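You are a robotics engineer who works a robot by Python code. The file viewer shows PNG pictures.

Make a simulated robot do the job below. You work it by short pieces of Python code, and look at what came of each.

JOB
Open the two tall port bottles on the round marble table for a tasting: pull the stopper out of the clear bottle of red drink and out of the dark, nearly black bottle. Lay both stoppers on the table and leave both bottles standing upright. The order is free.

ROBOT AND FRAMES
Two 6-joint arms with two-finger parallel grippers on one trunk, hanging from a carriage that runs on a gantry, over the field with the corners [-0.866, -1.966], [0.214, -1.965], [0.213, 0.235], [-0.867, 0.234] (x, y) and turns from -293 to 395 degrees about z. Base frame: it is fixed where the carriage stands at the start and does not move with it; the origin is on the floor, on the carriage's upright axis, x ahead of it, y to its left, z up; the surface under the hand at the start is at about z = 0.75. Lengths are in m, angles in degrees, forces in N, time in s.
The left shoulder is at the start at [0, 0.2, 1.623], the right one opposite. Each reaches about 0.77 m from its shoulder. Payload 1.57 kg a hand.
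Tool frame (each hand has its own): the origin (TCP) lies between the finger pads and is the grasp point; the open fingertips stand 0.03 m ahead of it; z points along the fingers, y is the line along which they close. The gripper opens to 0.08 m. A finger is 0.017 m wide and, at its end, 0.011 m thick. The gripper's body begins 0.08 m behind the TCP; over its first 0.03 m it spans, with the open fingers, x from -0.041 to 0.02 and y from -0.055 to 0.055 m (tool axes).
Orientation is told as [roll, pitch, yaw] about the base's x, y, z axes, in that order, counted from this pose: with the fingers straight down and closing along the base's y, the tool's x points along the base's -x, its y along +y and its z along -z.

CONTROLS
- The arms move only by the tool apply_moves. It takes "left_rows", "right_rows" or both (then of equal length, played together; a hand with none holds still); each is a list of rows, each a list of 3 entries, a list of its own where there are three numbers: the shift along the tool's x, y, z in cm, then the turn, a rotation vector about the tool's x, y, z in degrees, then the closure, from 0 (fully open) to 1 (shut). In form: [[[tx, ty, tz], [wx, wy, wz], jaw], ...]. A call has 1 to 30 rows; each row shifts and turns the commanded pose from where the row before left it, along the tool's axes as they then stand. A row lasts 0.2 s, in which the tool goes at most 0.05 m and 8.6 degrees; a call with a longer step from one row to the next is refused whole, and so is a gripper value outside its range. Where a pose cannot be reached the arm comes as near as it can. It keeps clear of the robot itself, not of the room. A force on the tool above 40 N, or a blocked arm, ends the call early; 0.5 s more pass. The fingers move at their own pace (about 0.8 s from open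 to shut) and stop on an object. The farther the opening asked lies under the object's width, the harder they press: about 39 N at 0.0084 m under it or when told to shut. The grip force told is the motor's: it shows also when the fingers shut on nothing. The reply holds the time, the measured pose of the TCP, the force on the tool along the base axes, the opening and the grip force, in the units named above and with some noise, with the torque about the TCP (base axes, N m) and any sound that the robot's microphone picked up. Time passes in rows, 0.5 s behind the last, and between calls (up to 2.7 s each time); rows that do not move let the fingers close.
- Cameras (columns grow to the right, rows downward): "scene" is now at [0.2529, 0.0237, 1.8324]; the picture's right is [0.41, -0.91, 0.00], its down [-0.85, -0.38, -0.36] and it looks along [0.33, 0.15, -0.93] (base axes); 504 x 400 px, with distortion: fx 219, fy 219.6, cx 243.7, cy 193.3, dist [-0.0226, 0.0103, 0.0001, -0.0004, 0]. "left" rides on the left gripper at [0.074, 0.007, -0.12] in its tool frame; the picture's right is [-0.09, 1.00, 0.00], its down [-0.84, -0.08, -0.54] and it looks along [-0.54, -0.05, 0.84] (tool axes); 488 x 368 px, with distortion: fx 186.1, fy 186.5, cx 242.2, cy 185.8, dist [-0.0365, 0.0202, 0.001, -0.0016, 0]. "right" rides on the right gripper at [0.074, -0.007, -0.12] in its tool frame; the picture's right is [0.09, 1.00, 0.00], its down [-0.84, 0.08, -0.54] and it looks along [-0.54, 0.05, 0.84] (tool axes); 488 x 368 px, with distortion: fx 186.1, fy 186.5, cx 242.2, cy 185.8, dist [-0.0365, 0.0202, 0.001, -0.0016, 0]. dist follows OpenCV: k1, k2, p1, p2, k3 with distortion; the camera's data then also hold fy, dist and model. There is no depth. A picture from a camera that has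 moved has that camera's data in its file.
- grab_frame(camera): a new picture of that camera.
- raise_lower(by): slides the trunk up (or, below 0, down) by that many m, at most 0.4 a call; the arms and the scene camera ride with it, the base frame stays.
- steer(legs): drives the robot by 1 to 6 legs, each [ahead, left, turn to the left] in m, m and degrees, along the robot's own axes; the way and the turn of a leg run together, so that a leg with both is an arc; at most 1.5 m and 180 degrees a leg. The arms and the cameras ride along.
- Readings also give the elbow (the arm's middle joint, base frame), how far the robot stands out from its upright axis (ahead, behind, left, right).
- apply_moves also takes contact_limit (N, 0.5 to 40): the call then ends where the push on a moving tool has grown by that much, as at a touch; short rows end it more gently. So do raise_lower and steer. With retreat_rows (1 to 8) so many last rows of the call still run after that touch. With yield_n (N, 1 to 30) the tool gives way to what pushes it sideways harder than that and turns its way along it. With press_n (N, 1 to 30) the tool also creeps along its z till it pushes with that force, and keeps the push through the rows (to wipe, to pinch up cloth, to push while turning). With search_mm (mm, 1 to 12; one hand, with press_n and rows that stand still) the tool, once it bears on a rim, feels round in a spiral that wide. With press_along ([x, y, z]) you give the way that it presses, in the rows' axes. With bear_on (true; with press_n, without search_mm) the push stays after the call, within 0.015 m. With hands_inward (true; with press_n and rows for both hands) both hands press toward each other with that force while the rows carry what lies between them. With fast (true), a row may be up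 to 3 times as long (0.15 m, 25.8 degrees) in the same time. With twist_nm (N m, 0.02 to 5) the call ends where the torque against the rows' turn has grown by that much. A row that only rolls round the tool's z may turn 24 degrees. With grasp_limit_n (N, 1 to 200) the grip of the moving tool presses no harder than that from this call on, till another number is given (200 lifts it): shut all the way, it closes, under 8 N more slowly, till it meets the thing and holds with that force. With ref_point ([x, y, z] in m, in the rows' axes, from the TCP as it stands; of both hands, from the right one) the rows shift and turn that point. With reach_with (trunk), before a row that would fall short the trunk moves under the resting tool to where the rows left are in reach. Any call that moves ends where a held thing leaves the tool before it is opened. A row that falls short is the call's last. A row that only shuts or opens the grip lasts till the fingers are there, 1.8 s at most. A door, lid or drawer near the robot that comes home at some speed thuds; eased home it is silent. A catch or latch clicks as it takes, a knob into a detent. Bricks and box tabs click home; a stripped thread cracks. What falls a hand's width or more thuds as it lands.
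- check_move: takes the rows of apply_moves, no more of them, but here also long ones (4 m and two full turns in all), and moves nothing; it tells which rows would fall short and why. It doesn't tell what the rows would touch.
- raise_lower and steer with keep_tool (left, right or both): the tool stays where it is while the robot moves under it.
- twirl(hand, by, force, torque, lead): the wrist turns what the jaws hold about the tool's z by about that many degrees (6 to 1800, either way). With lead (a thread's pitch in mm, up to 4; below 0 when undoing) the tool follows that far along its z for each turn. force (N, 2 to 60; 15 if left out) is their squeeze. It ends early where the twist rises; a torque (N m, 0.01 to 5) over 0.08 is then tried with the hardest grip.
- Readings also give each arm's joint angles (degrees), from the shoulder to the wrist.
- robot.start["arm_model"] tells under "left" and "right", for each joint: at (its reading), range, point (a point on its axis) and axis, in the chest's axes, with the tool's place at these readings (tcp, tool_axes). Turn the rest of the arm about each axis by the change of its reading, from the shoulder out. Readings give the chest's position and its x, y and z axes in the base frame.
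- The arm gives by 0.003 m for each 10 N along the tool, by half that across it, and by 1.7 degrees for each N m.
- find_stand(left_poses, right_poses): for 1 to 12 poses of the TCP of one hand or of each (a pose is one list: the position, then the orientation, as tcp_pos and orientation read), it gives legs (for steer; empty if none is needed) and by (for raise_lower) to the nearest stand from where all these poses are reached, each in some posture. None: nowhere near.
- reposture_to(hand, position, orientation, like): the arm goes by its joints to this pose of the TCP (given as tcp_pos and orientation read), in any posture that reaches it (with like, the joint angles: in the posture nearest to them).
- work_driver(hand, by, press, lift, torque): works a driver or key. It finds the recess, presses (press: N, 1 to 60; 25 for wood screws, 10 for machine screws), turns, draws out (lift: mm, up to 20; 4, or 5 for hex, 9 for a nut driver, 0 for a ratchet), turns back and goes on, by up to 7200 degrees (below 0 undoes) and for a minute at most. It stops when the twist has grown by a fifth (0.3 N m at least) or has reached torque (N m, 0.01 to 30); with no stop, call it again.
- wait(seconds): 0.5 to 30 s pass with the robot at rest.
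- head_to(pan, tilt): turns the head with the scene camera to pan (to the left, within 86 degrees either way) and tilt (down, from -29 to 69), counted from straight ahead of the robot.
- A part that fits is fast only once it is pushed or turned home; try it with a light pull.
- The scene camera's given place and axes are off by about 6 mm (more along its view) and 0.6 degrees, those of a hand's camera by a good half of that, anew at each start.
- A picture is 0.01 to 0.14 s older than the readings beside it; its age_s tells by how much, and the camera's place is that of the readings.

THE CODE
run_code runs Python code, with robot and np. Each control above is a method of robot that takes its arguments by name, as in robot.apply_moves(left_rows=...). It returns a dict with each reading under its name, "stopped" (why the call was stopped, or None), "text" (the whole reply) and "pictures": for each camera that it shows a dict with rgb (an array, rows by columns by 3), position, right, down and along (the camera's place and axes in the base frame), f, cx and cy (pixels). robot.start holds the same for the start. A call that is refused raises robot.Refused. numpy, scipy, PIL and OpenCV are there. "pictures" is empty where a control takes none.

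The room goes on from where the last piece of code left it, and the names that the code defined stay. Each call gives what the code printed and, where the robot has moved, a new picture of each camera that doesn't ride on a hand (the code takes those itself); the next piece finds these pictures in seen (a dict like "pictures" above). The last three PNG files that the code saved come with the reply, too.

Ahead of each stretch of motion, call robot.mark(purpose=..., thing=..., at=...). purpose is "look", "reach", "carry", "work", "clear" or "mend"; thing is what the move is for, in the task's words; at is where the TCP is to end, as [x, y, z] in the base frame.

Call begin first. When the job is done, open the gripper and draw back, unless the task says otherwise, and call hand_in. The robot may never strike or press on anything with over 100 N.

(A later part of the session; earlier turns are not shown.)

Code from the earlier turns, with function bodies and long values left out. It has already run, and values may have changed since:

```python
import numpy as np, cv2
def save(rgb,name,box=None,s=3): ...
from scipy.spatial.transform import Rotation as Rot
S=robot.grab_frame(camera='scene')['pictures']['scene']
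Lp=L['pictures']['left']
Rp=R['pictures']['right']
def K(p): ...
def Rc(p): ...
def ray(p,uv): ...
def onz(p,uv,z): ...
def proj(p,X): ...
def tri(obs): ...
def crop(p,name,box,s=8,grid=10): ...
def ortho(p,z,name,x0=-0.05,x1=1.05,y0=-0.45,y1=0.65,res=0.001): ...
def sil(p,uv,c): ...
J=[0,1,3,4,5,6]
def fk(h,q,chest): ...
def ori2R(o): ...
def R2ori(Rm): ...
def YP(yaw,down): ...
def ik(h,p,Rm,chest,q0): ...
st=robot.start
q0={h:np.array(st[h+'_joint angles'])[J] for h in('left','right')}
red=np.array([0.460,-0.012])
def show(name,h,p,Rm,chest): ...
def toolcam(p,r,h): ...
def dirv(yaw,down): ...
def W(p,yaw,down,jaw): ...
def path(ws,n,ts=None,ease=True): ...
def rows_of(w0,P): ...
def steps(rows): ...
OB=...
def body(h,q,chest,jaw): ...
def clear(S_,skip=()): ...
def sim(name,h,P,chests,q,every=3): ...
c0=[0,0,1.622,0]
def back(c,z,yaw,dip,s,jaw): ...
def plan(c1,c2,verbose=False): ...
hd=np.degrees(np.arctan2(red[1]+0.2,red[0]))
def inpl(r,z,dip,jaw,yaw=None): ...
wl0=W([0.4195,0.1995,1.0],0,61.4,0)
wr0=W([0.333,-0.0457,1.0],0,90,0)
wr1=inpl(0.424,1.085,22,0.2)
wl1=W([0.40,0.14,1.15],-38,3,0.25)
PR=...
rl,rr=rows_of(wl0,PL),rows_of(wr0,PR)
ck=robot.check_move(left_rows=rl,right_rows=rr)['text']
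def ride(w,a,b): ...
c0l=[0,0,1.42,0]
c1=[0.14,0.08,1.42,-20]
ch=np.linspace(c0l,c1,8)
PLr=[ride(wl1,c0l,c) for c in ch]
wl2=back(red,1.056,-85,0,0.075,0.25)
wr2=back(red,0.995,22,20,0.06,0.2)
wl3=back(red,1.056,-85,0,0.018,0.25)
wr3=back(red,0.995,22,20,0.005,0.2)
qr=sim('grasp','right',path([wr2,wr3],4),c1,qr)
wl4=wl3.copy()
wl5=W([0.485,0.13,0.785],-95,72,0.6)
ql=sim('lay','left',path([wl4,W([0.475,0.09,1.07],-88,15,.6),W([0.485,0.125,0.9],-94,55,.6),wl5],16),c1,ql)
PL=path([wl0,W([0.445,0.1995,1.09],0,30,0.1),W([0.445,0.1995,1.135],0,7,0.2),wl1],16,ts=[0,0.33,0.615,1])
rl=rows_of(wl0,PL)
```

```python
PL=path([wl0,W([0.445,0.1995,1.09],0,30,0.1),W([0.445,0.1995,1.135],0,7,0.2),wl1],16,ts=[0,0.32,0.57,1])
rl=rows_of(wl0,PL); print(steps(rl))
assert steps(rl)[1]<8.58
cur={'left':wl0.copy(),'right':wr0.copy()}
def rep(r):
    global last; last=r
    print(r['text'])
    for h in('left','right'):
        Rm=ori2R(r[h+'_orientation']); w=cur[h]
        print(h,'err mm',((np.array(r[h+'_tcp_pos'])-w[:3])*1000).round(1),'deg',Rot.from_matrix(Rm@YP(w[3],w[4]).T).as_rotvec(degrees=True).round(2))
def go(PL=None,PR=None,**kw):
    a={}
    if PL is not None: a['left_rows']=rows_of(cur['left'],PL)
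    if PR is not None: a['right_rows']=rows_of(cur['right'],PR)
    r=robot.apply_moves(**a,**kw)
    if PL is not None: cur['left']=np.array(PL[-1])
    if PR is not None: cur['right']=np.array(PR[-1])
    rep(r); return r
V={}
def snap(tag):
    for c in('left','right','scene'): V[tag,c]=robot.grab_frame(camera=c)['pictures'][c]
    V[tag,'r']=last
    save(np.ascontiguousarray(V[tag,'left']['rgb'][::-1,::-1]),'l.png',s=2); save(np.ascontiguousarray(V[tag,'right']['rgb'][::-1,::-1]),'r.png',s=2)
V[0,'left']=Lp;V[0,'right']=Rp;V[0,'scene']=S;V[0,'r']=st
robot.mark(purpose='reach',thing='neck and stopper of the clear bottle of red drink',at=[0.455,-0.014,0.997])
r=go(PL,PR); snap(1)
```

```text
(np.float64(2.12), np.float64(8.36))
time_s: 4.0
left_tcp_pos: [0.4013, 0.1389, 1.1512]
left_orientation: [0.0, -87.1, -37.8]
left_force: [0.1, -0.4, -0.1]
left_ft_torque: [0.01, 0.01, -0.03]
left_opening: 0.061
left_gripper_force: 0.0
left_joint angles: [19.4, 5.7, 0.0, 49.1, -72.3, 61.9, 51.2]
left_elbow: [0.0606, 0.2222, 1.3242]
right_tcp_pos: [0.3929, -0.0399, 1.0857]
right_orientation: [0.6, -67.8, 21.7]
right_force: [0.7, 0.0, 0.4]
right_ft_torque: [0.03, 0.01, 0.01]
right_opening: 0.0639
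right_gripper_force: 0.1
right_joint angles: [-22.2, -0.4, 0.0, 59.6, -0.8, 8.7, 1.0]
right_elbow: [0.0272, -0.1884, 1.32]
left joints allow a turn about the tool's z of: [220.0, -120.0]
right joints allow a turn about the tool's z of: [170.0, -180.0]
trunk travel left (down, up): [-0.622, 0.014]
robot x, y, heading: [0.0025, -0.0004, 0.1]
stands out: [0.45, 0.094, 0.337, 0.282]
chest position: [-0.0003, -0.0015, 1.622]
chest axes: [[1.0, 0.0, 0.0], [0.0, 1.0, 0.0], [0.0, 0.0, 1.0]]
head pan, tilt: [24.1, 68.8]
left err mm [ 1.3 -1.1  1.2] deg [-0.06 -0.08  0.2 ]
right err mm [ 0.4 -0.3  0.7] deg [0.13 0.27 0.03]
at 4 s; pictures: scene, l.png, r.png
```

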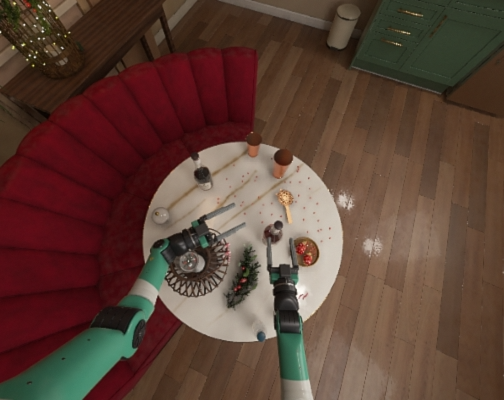

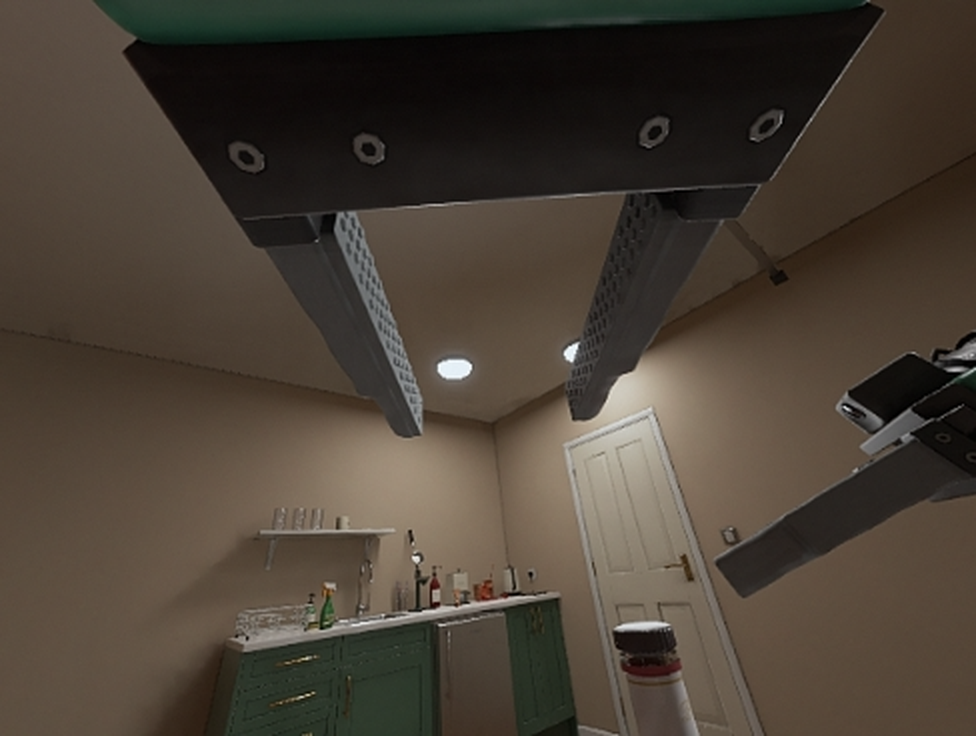

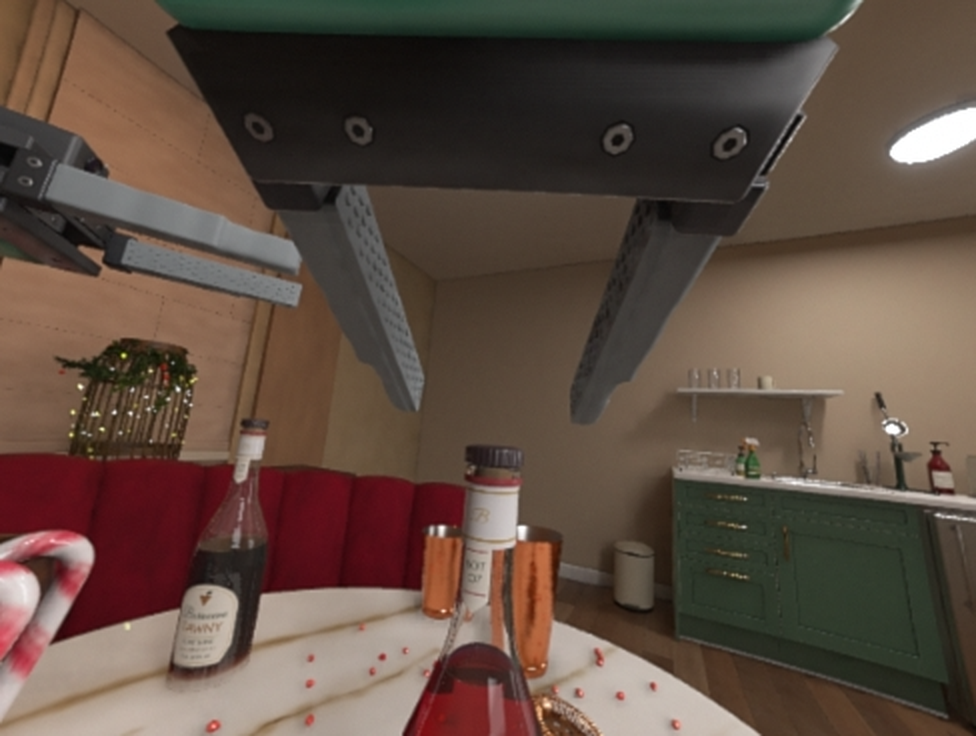

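```python
crop(V[1,'left'],'l.png',(135,10,195,70),14,5)
crop(V[1,'right'],'r.png',(210,95,270,155),14,5)
crop(V[1,'scene'],'a.png',(245,275,335,365),10)
```

```text
at 4 s; pictures: l.png, r.png, a.png
```

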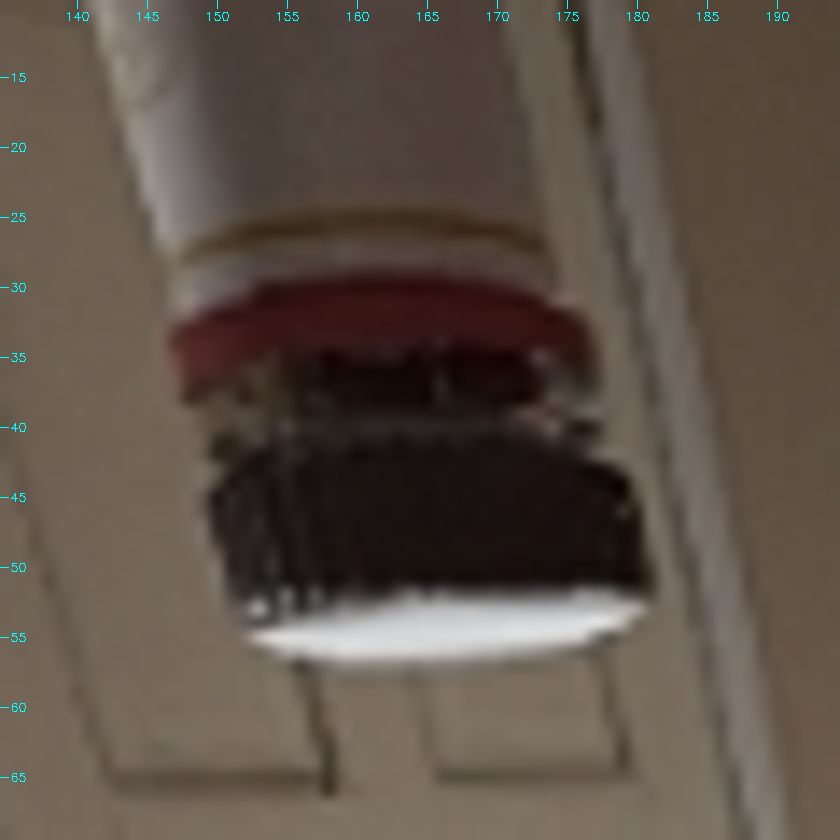

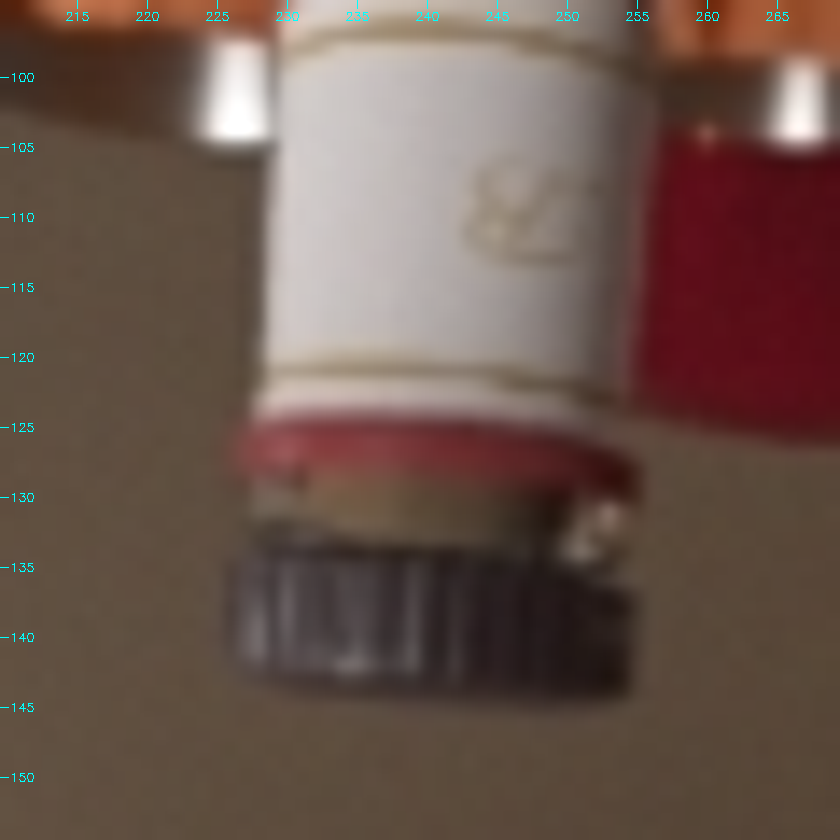

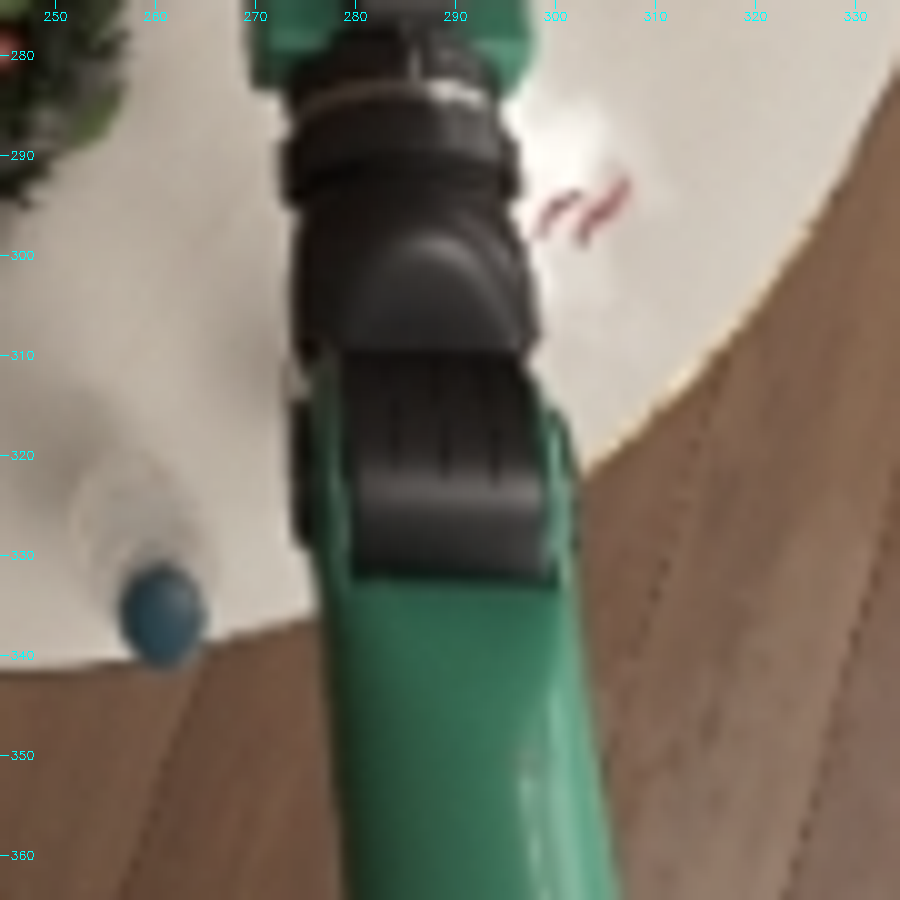

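```python
print(tri([(V[1,'left'],(166.2,53.7)),(V[1,'right'],(240.2,143.3))]))
print(tri([(V[1,'left'],(164.5,44.4)),(V[1,'right'],(240.3,135.4))]))
robot.mark(purpose='reach',thing='neck and stopper of the clear bottle of red drink',at=[0.455,-0.014,0.997])
r=robot.raise_lower(by=-0.20,keep_tool='both'); rep(r)
snap(2)
```

```text
(array([ 0.46268246, -0.01151971,  1.05049722]), [array([0.7, 2.9]), array([ 0.5, -2.5])])
(array([ 0.46361694, -0.01164292,  1.04161766]), [array([0.9, 3.2]), array([ 0.6, -2.7])])
time_s: 7.5
left_tcp_pos: [0.4017, 0.1392, 1.1515]
left_orientation: [0.4, -87.0, -38.5]
left_force: [0.3, 0.1, 0.3]
left_ft_torque: [0.0, -0.03, -0.03]
left_opening: 0.061
left_gripper_force: 0.0
left_joint angles: [19.4, -5.7, 0.0, 114.5, -104.9, 60.4, 113.7]
left_elbow: [0.0012, 0.1994, 1.1182]
right_tcp_pos: [0.3926, -0.04, 1.086]
right_orientation: [0.6, -67.9, 21.7]
right_force: [-0.1, -0.3, 0.6]
right_ft_torque: [0.02, 0.03, -0.01]
right_opening: 0.0639
right_gripper_force: 0.1
right_joint angles: [-22.2, -9.4, 0.0, 120.1, 0.2, -42.9, 0.0]
right_elbow: [-0.0149, -0.2036, 1.119]
trunk travel left (down, up): [-0.422, 0.214]
robot x, y, heading: [0.0025, -0.0004, 0.1]
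stands out: [0.45, 0.094, 0.335, 0.282]
chest position: [-0.0002, -0.0002, 1.4229]
chest axes: [[1.0, 0.0, 0.0], [0.0, 1.0, 0.0], [0.0, 0.0, 1.0]]
head pan, tilt: [24.1, 68.8]
left err mm [ 1.7 -0.8  1.5] deg [ 0.02 -0.01 -0.1 ]
right err mm [ 0.1 -0.4  1. ] deg [0.17 0.18 0.03]
at 7 s; pictures: scene, l.png, r.png
```

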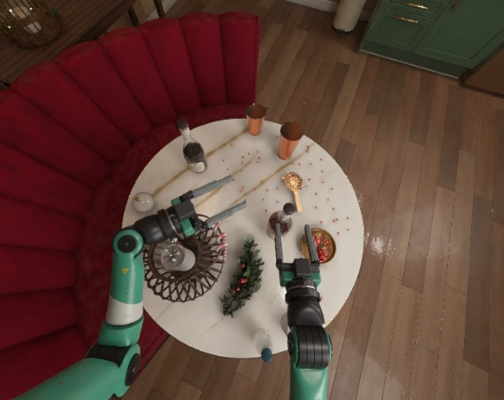

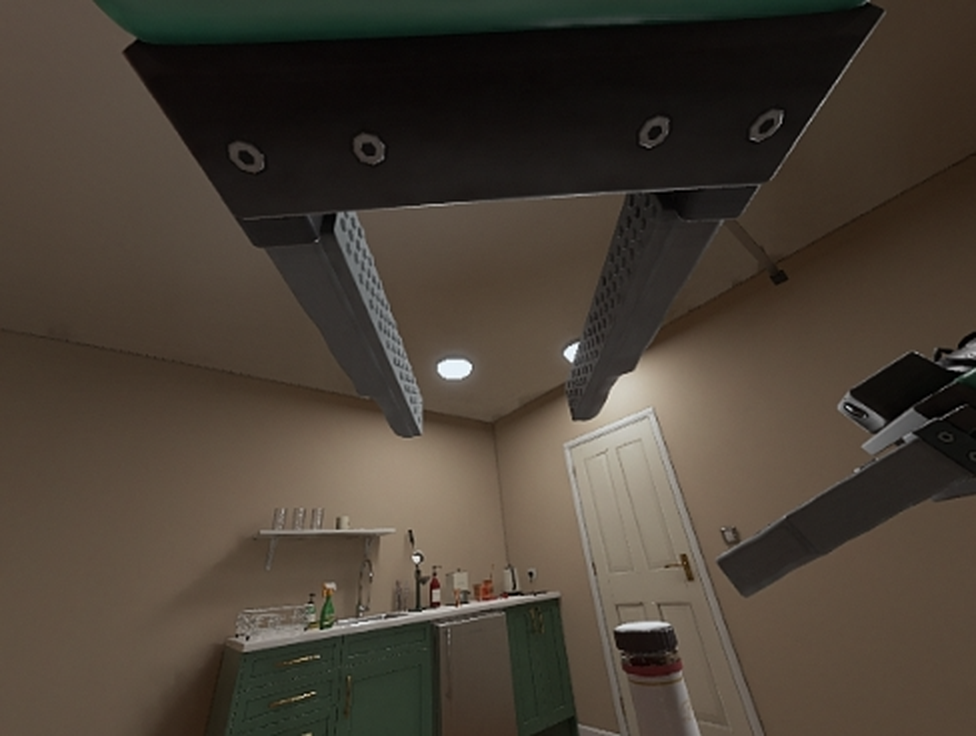

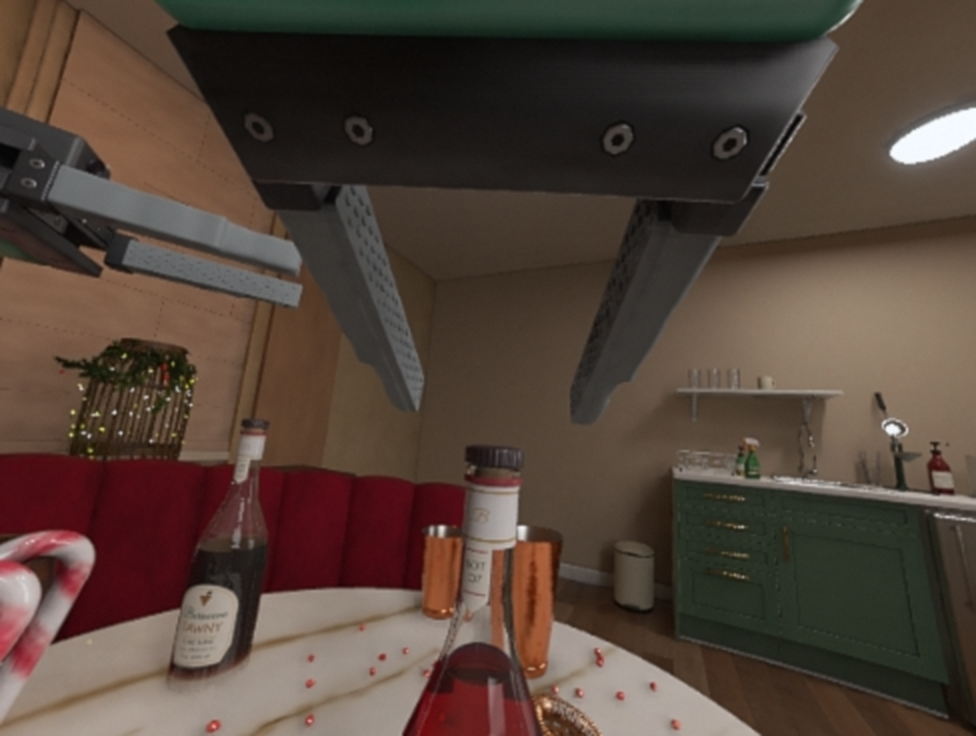

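```python
crop(V[1,'scene'],'l.png',(155,215,245,305),10)
crop(V[2,'scene'],'r.png',(135,205,235,305),9)
crop(V[2,'scene'],'a.png',(245,275,345,375),9)
```

```text
at 7 s; pictures: l.png, r.png, a.png
```

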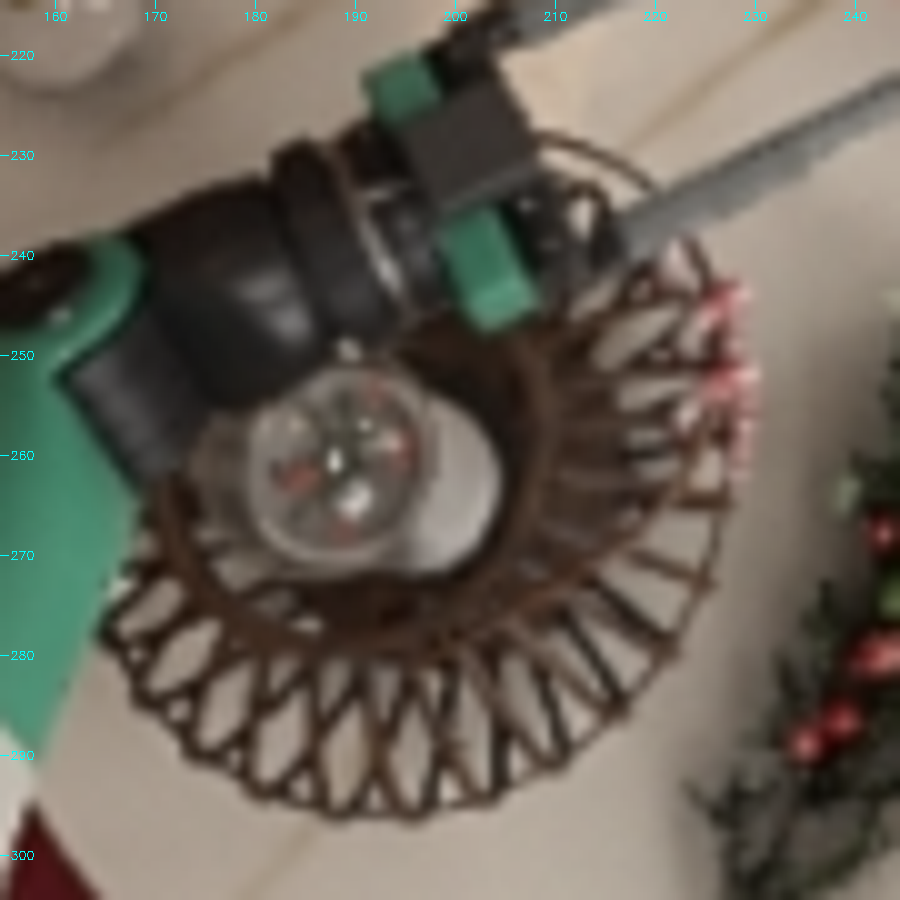

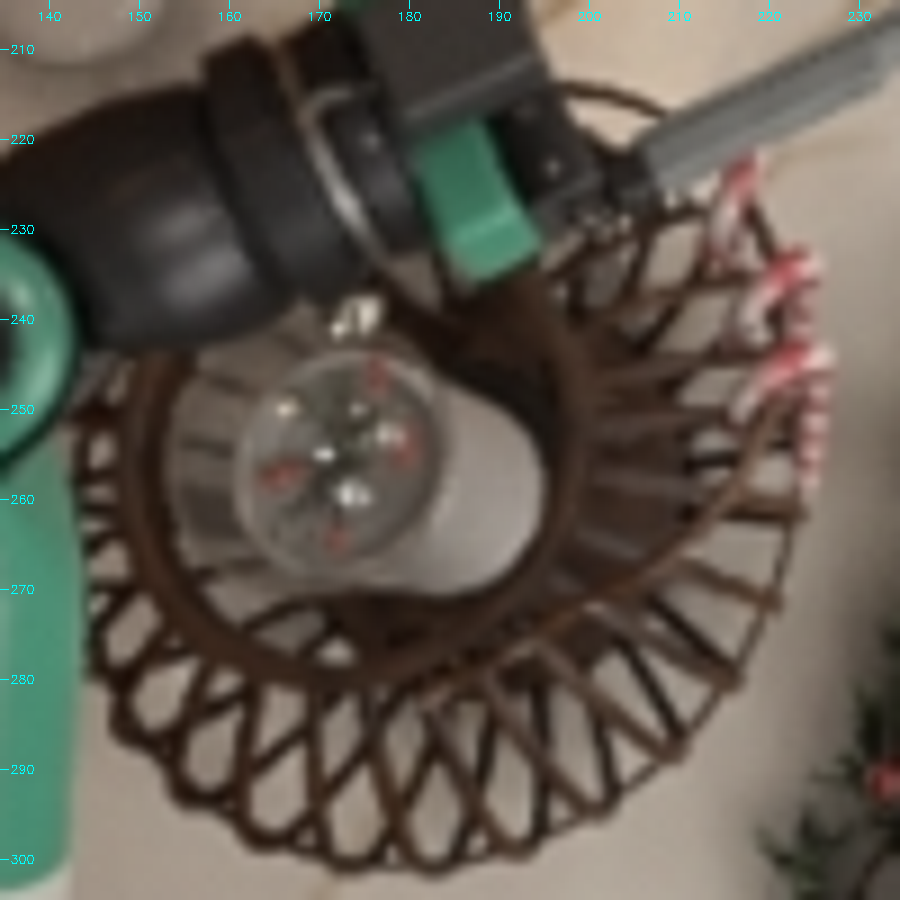

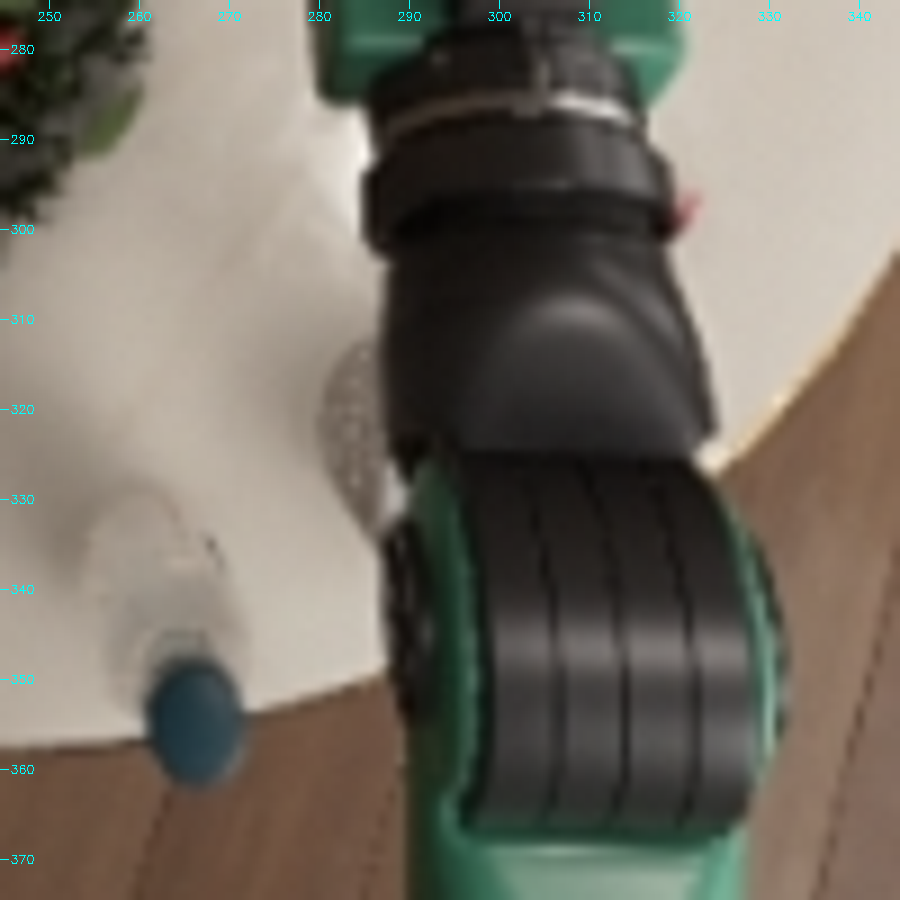

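```python
S1,S2=V[1,'scene'],V[2,'scene']
for n,a,b in(('deco',(188,260.5),(170.5,255)),('deco2',(190,264.5),(173.5,259.5)),('red',(184,262),(166,257.5)),('inner ring',(209,256),(199,252)),('ring low',(190,279.5),(172,279.5)),('cane3',(227.5,252.5),(222.5,245)),('cane2',(226.7,244.5),(222,235)),('blue',(260.6,335.8),(266.2,354.3)),('wire',(208,228.5),(198,214.5))):
    print(n,tri([(S1,a),(S2,b)]))
```

```text
deco (array([0.22564983, 0.22978604, 1.01774247]), [array([-0. ,  0.1]), array([ 0. , -0.1])])
deco2 (array([0.2173214 , 0.21867725, 1.00963556]), [array([ 0.1, -0.2]), array([-0.1,  0.3])])
red (array([0.21342257, 0.24848319, 0.98663246]), [array([-0.1,  0.2]), array([ 0.1, -0.3])])
inner ring (array([0.2696919 , 0.18766794, 0.90810559]), [array([-0.3,  0.8]), array([ 0.4, -1. ])])
ring low (array([0.17543444, 0.1885899 , 1.03692148]), [array([ 0. , -0.1]), array([-0. ,  0.1])])
cane3 (array([0.31056048, 0.11635919, 0.98839623]), [array([-0.1,  0.1]), array([ 0.1, -0.1])])
cane2 (array([0.3389014 , 0.13502437, 0.96204003]), [array([0., 0.]), array([-0., -0.])])
blue (array([ 0.1058618 , -0.10726959,  0.94426519]), [array([0.1, 0. ]), array([-0.1,  0. ])])
wire (array([0.36173437, 0.22504159, 0.98729919]), [array([-0.,  0.]), array([ 0., -0.])])
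at 7 s; pictures: none, as the robot has not moved
```

```python
OB['deco']=(0.222,0.228,0.045,1.02)
def chest_of(r):
    ax=r['chest axes']; return [*r['chest position'],np.degrees(np.arctan2(ax[0][1],ax[0][0]))]
def wof(r,h,jaw):
    Rm=ori2R(r[h+'_orientation']); z=Rm[:,2]; y=Rm[:,1]
    yaw=np.degrees(np.arctan2(-y[0],y[1])); f=np.array([np.cos(np.radians(yaw)),np.sin(np.radians(yaw)),0])
    return W(r[h+'_tcp_pos'],yaw,np.degrees(np.arctan2(-z[2],z@f)),jaw)
robot.mark(purpose='reach',thing='stopper of the clear bottle of red drink',at=[0.461,0.006,1.052])
r=robot.steer(legs=[[0.134,0.09,-20]],keep_tool='right')
cur['left']=wof(r,'left',0.25); rep(r); print(cur,chest_of(r)); snap(3)
```

```text
time_s: 11.3
left_tcp_pos: [0.5697, 0.0596, 1.1482]
left_orientation: [0.7, -87.0, -58.6]
left_force: [-0.1, 0.1, 0.4]
left_ft_torque: [-0.03, 0.03, 0.03]
left_opening: 0.061
left_gripper_force: 0.1
left_joint angles: [19.3, -5.8, 0.0, 114.4, -104.9, 60.3, 113.5]
left_elbow: [0.2189, 0.2532, 1.1168]
right_tcp_pos: [0.3923, -0.0392, 1.0841]
right_orientation: [-0.1, -67.9, 22.3]
right_force: [-0.1, -0.1, -0.6]
right_ft_torque: [0.0, 0.02, -0.04]
right_opening: 0.0639
right_gripper_force: 0.1
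right_joint angles: [-22.2, -28.3, 0.0, 133.6, 28.0, -42.2, -29.3]
right_elbow: [-0.0353, -0.127, 1.1386]
trunk travel left (down, up): [-0.422, 0.214]
robot x, y, heading: [0.149, 0.0623, -19.4]
stands out: [0.45, 0.172, 0.335, 0.302]
chest position: [0.1448, 0.0638, 1.4225]
chest axes: [[0.94, -0.3411, -0.0001], [0.3411, 0.94, 0.0], [0.0001, -0.0001, 1.0]]
head pan, tilt: [24.1, 68.8]
left err mm [0. 0. 0.] deg [ 0.02 -0.03  0.  ]
right err mm [-0.2  0.4 -0.9] deg [-0.07  0.08 -0.02]
{'left': array([  0.5697    ,   0.0596    ,   1.1482    , -57.90095923,
         2.99977591,   0.25      ]), 'right': array([ 0.39248625, -0.03959258,  1.085     , 22.22962109, 22.        ,
        0.2       ])} [0.1448, 0.0638, 1.4225, np.float64(-19.9444341773614)]
at 11 s; pictures: scene, l.png, r.png
```

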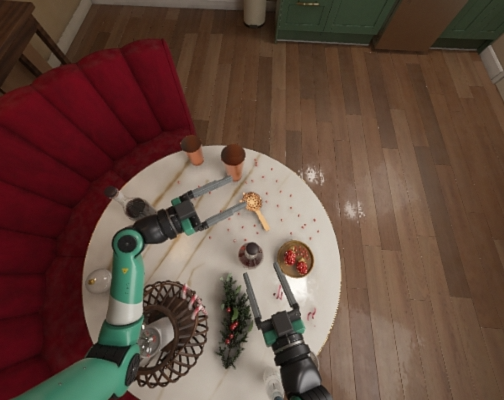

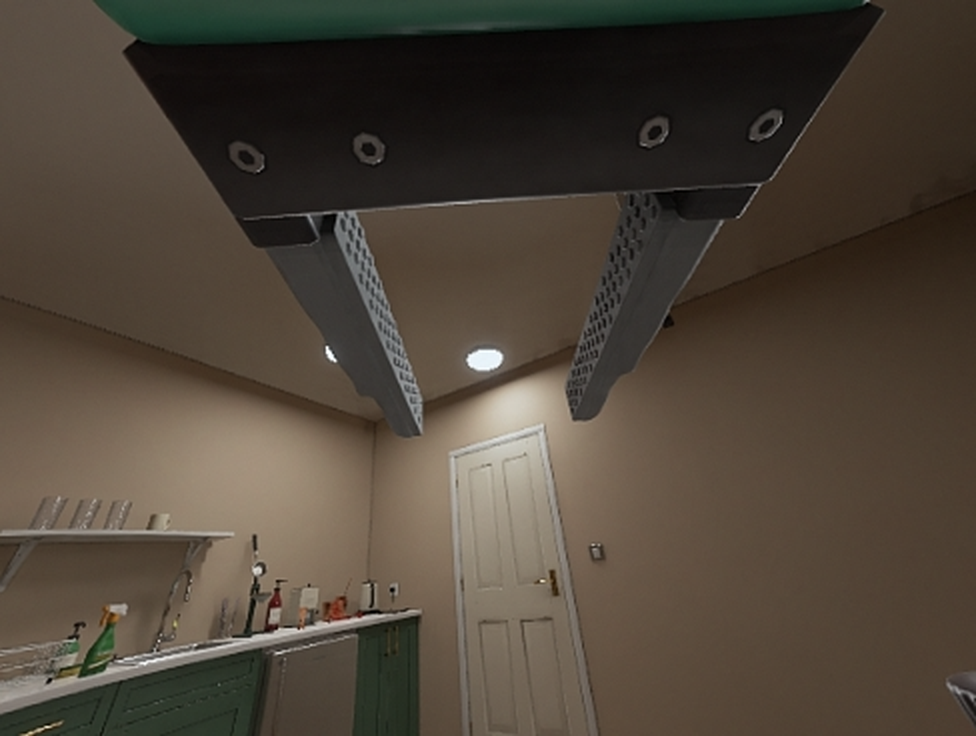

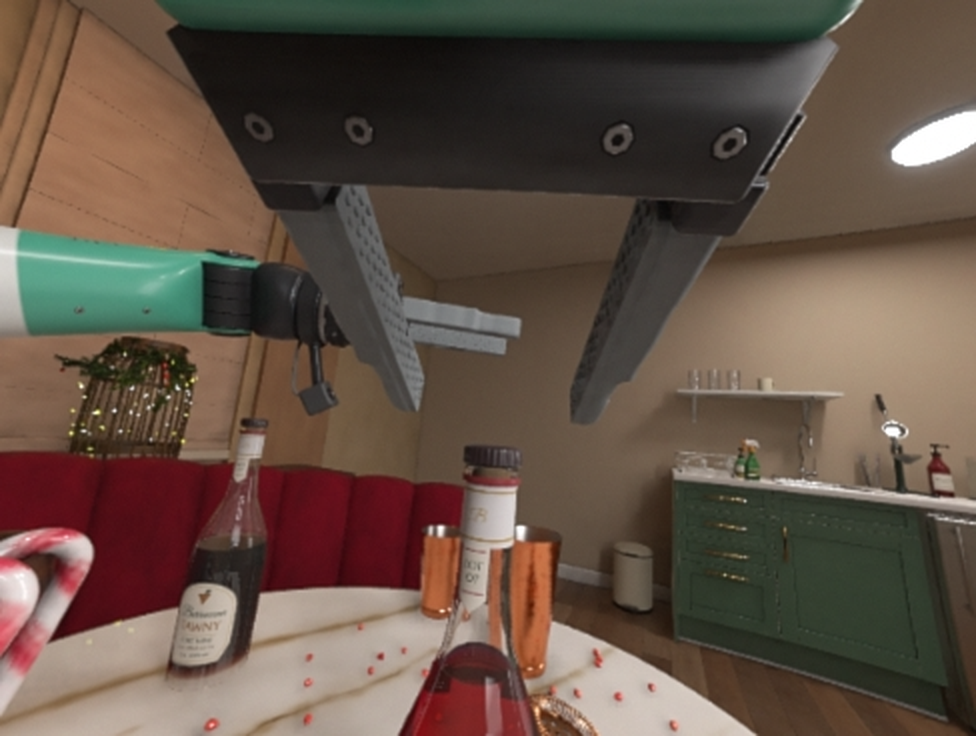

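```python
red=np.array([0.462,-0.0115]); c1=chest_of(last)
for k in('redb','redn'): OB[k]=(red[0],red[1],*OB[k][2:])
def qnow(h): return np.array(last[h+'_joint angles'])[J]
wl2=back(red,1.054,-87,2,0.07,0.25)
PL=path([cur['left'],W([0.505,0.062,1.10],-76,2,0.25),wl2],8)
print(steps(rows_of(cur['left'],PL))); sim('pre','left',PL,c1,qnow('left'))
ck=robot.check_move(left_rows=rows_of(cur['left'],PL))['text']; print(ck)
if 'every row' in ck:
    r=go(PL); snap(4)
```

```text
(np.float64(2.32), np.float64(4.49))
pre        left  e0.000 dq6 end [ 28.  -5.  91. -92.  94.  85.] [('fing-redn', 0.025), ('body-cane1', 0.034), ('fore-deco', 0.041), ('upper-deco', 0.043)]
every row is in reach
time_s: 13.4
left_tcp_pos: [0.4574, 0.0576, 1.0567]
left_orientation: [2.9, -87.9, -89.6]
left_force: [-0.6, 0.1, -0.3]
left_ft_torque: [-0.02, 0.04, -0.02]
left_opening: 0.061
left_gripper_force: 0.0
left_joint angles: [27.4, -5.9, 0.0, 91.3, -92.4, 94.0, 85.1]
left_elbow: [0.2155, 0.2507, 1.1175]
right_tcp_pos: [0.3924, -0.0392, 1.0842]
right_orientation: [-0.1, -67.9, 22.3]
right_force: [-1.4, 0.0, -0.9]
right_ft_torque: [0.0, -0.01, -0.04]
right_opening: 0.0639
right_gripper_force: 0.0
right_joint angles: [-22.2, -28.3, 0.0, 133.6, 28.0, -42.2, -29.3]
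right_elbow: [-0.0353, -0.127, 1.1386]
left joints allow a turn about the tool's z of: [250.0, -80.0]
trunk travel left (down, up): [-0.422, 0.214]
robot x, y, heading: [0.149, 0.0623, -19.4]
stands out: [0.346, 0.172, 0.352, 0.302]
chest position: [0.1449, 0.0637, 1.4225]
chest axes: [[0.9401, -0.341, 0.0], [0.341, 0.9401, 0.0], [0.0, 0.0, 1.0]]
head pan, tilt: [24.1, 68.8]
left err mm [-0.9 -0.8  0.3] deg [ 0.1 -0.1  0.3]
right err mm [-0.1  0.4 -0.8] deg [-0.07  0.08 -0.02]
at 13 s; pictures: scene, l.png, r.png
```

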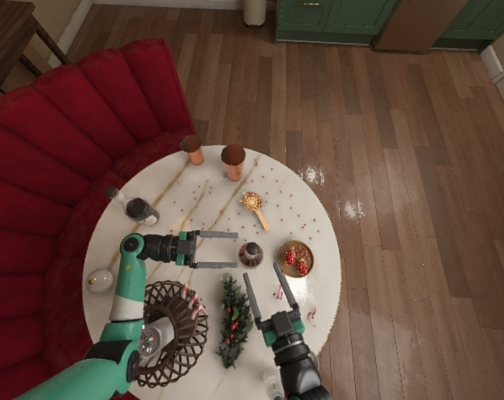

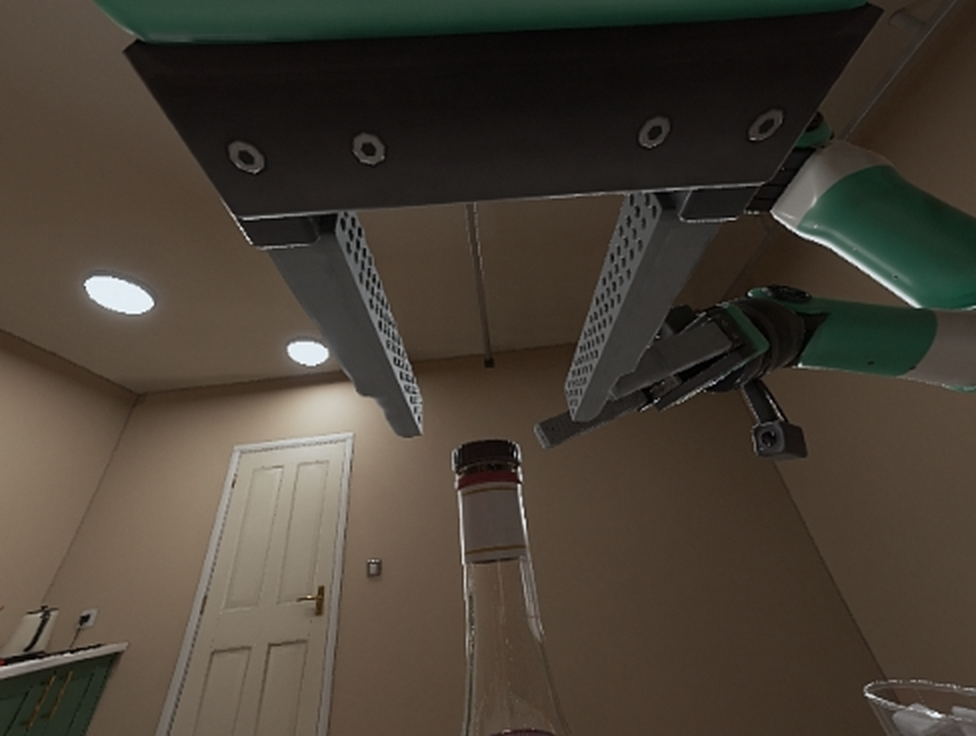

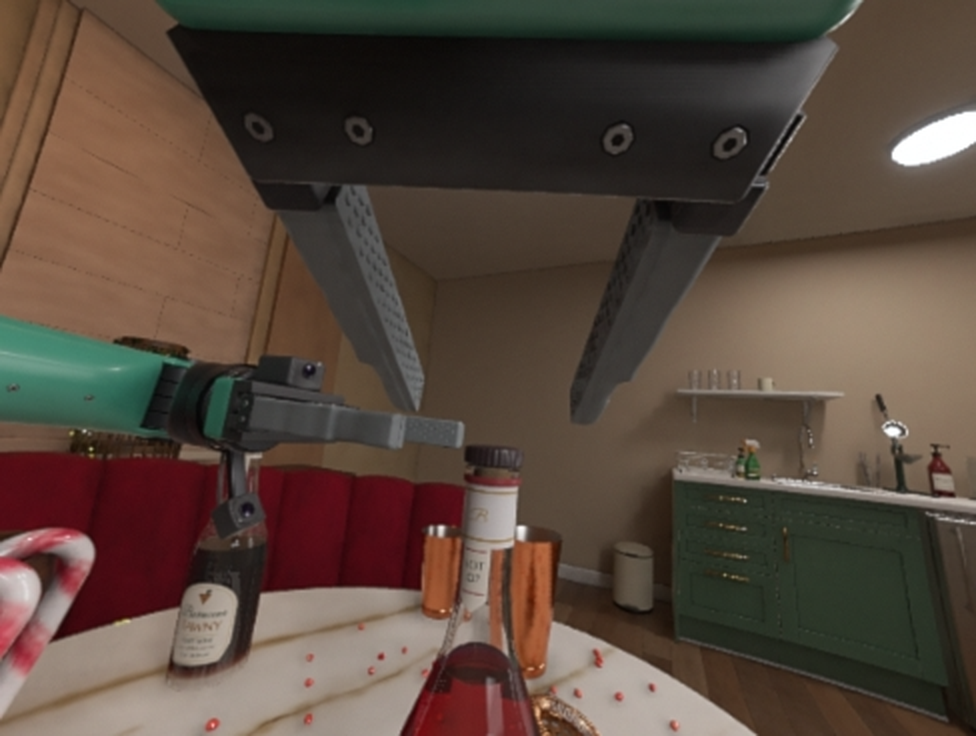

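```python
L4,R4=V[4,'left'],V[4,'right']
for uv in [(487-864/2,367-690/2),(487-920/2,367-680/2),(487-920/2,367-702/2)]: print(sil(L4,uv,np.array([0.183,-0.185])))
crop(R4,'r.png',(215,115,325,175),10,5)
crop(L4,'l.png',(190,80,295,185),10,5)
crop(V[4,'scene'],'a.png',(195,220,305,330),9,5)
def tp(r,h,v): return np.array(r[h+'_tcp_pos'])+np.atleast_2d(v)@ori2R(r[h+'_orientation']).T
print(proj(R4,tp(last,'left',[[x,y,0.03] for y in(-0.0305,0.0305) for x in(-0.0085,0.0085)])).round(1))
print(proj(V[4,'scene'],tp(last,'left',[[-0.0085,y,0.03] for y in(-0.034,0.034)])).round(1))
```

```text
(np.float64(0.895), np.float64(0.0252))
(np.float64(0.9036), np.float64(-0.008))
(np.float64(0.8919), np.float64(-0.0013))
[[285.2 156.6]
 [287.8 140.3]
 [259.8 154. ]
 [261.5 141.3]]
[[234.6 263.1]
 [235.4 235.6]]
at 13 s; pictures: r.png, l.png, a.png
```

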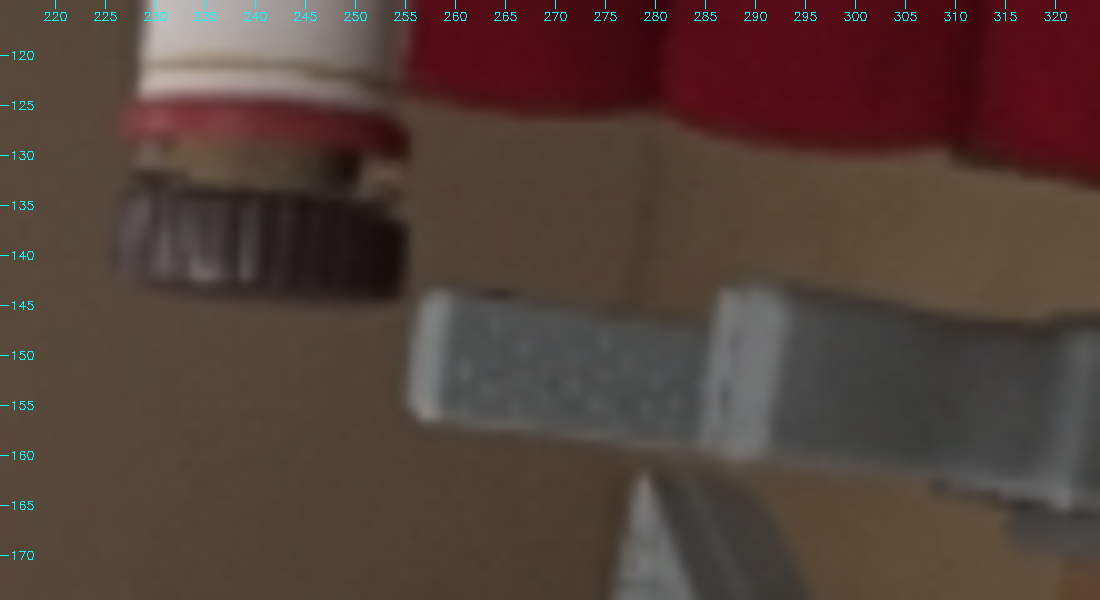

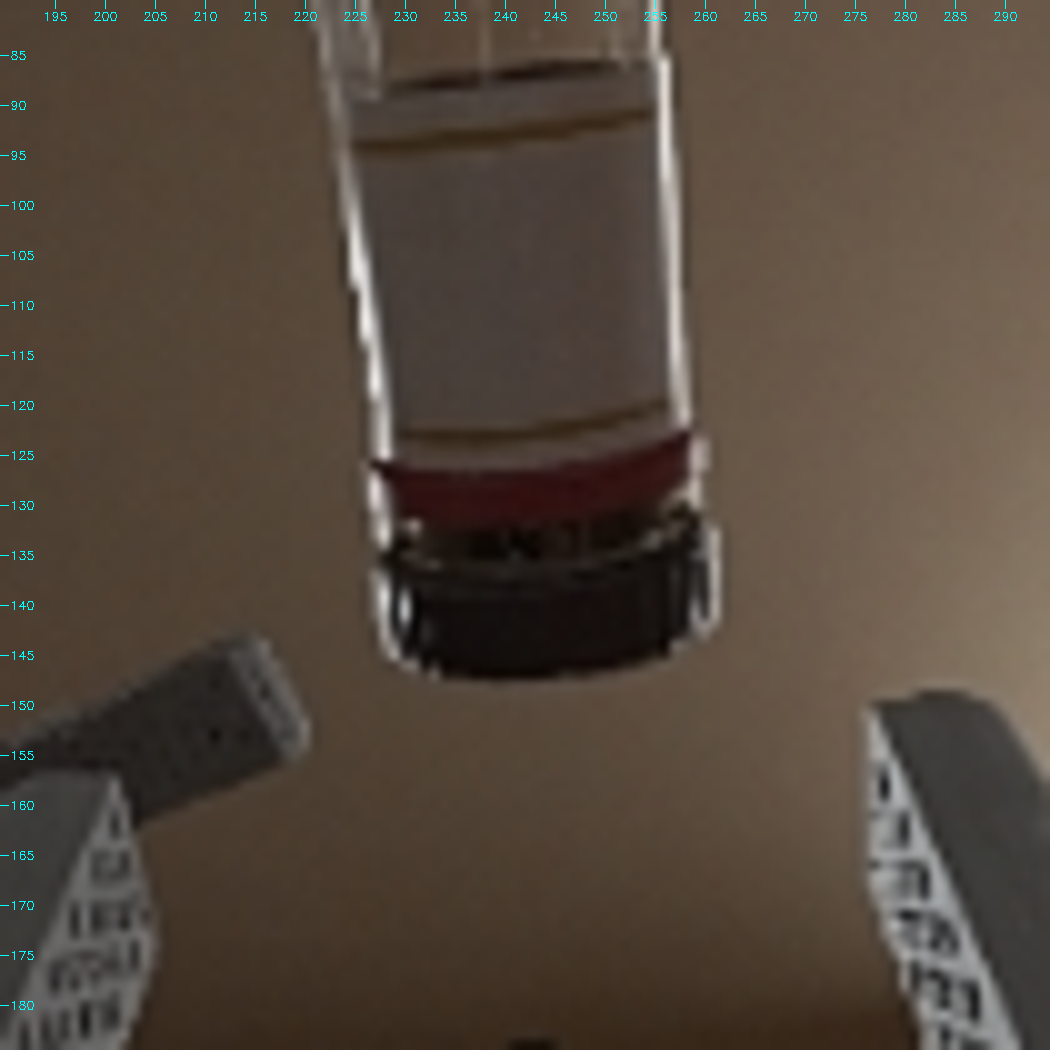

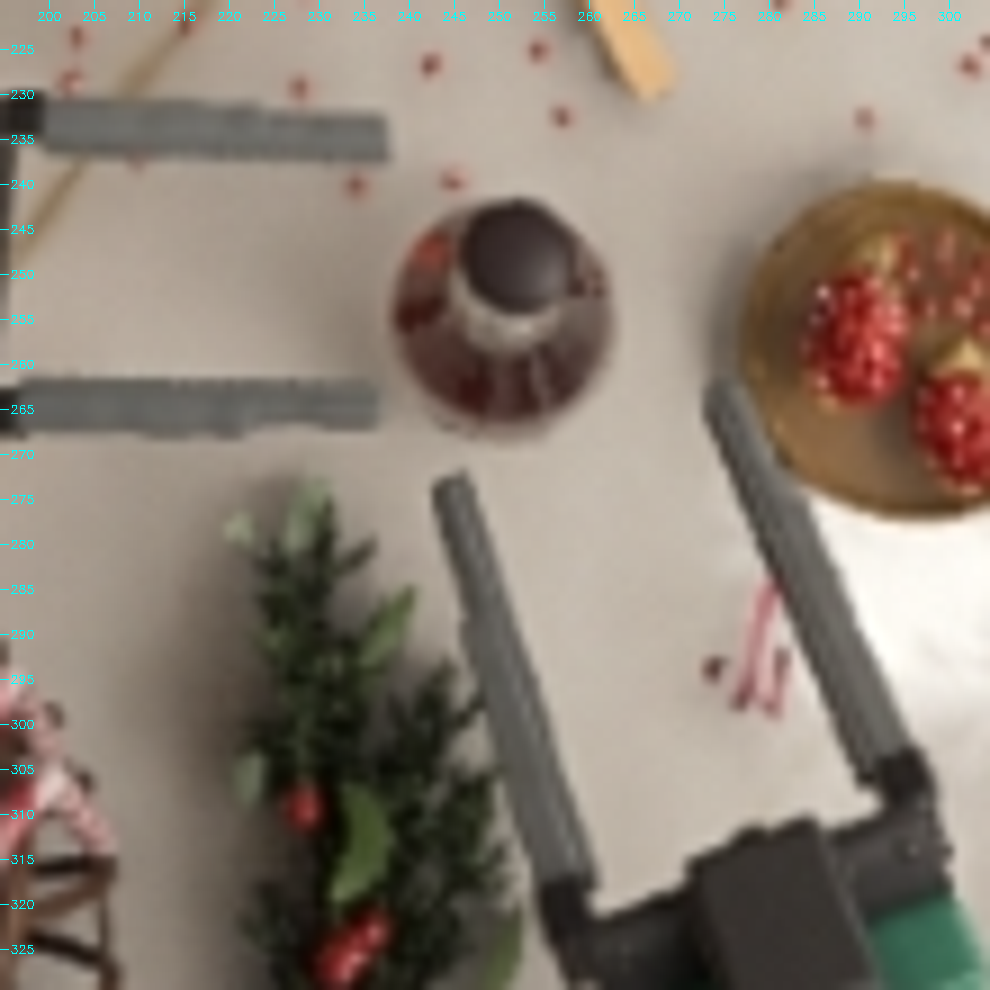

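```python
crop(R4,'r.png',(185,135,300,195),10,5)
crop(V[3,'right'],'l.png',(345,115,385,170),16,5)
crop(V[4,'scene'],'a.png',(95,175,165,235),14,5)
```

```text
at 13 s; pictures: r.png, l.png, a.png
```

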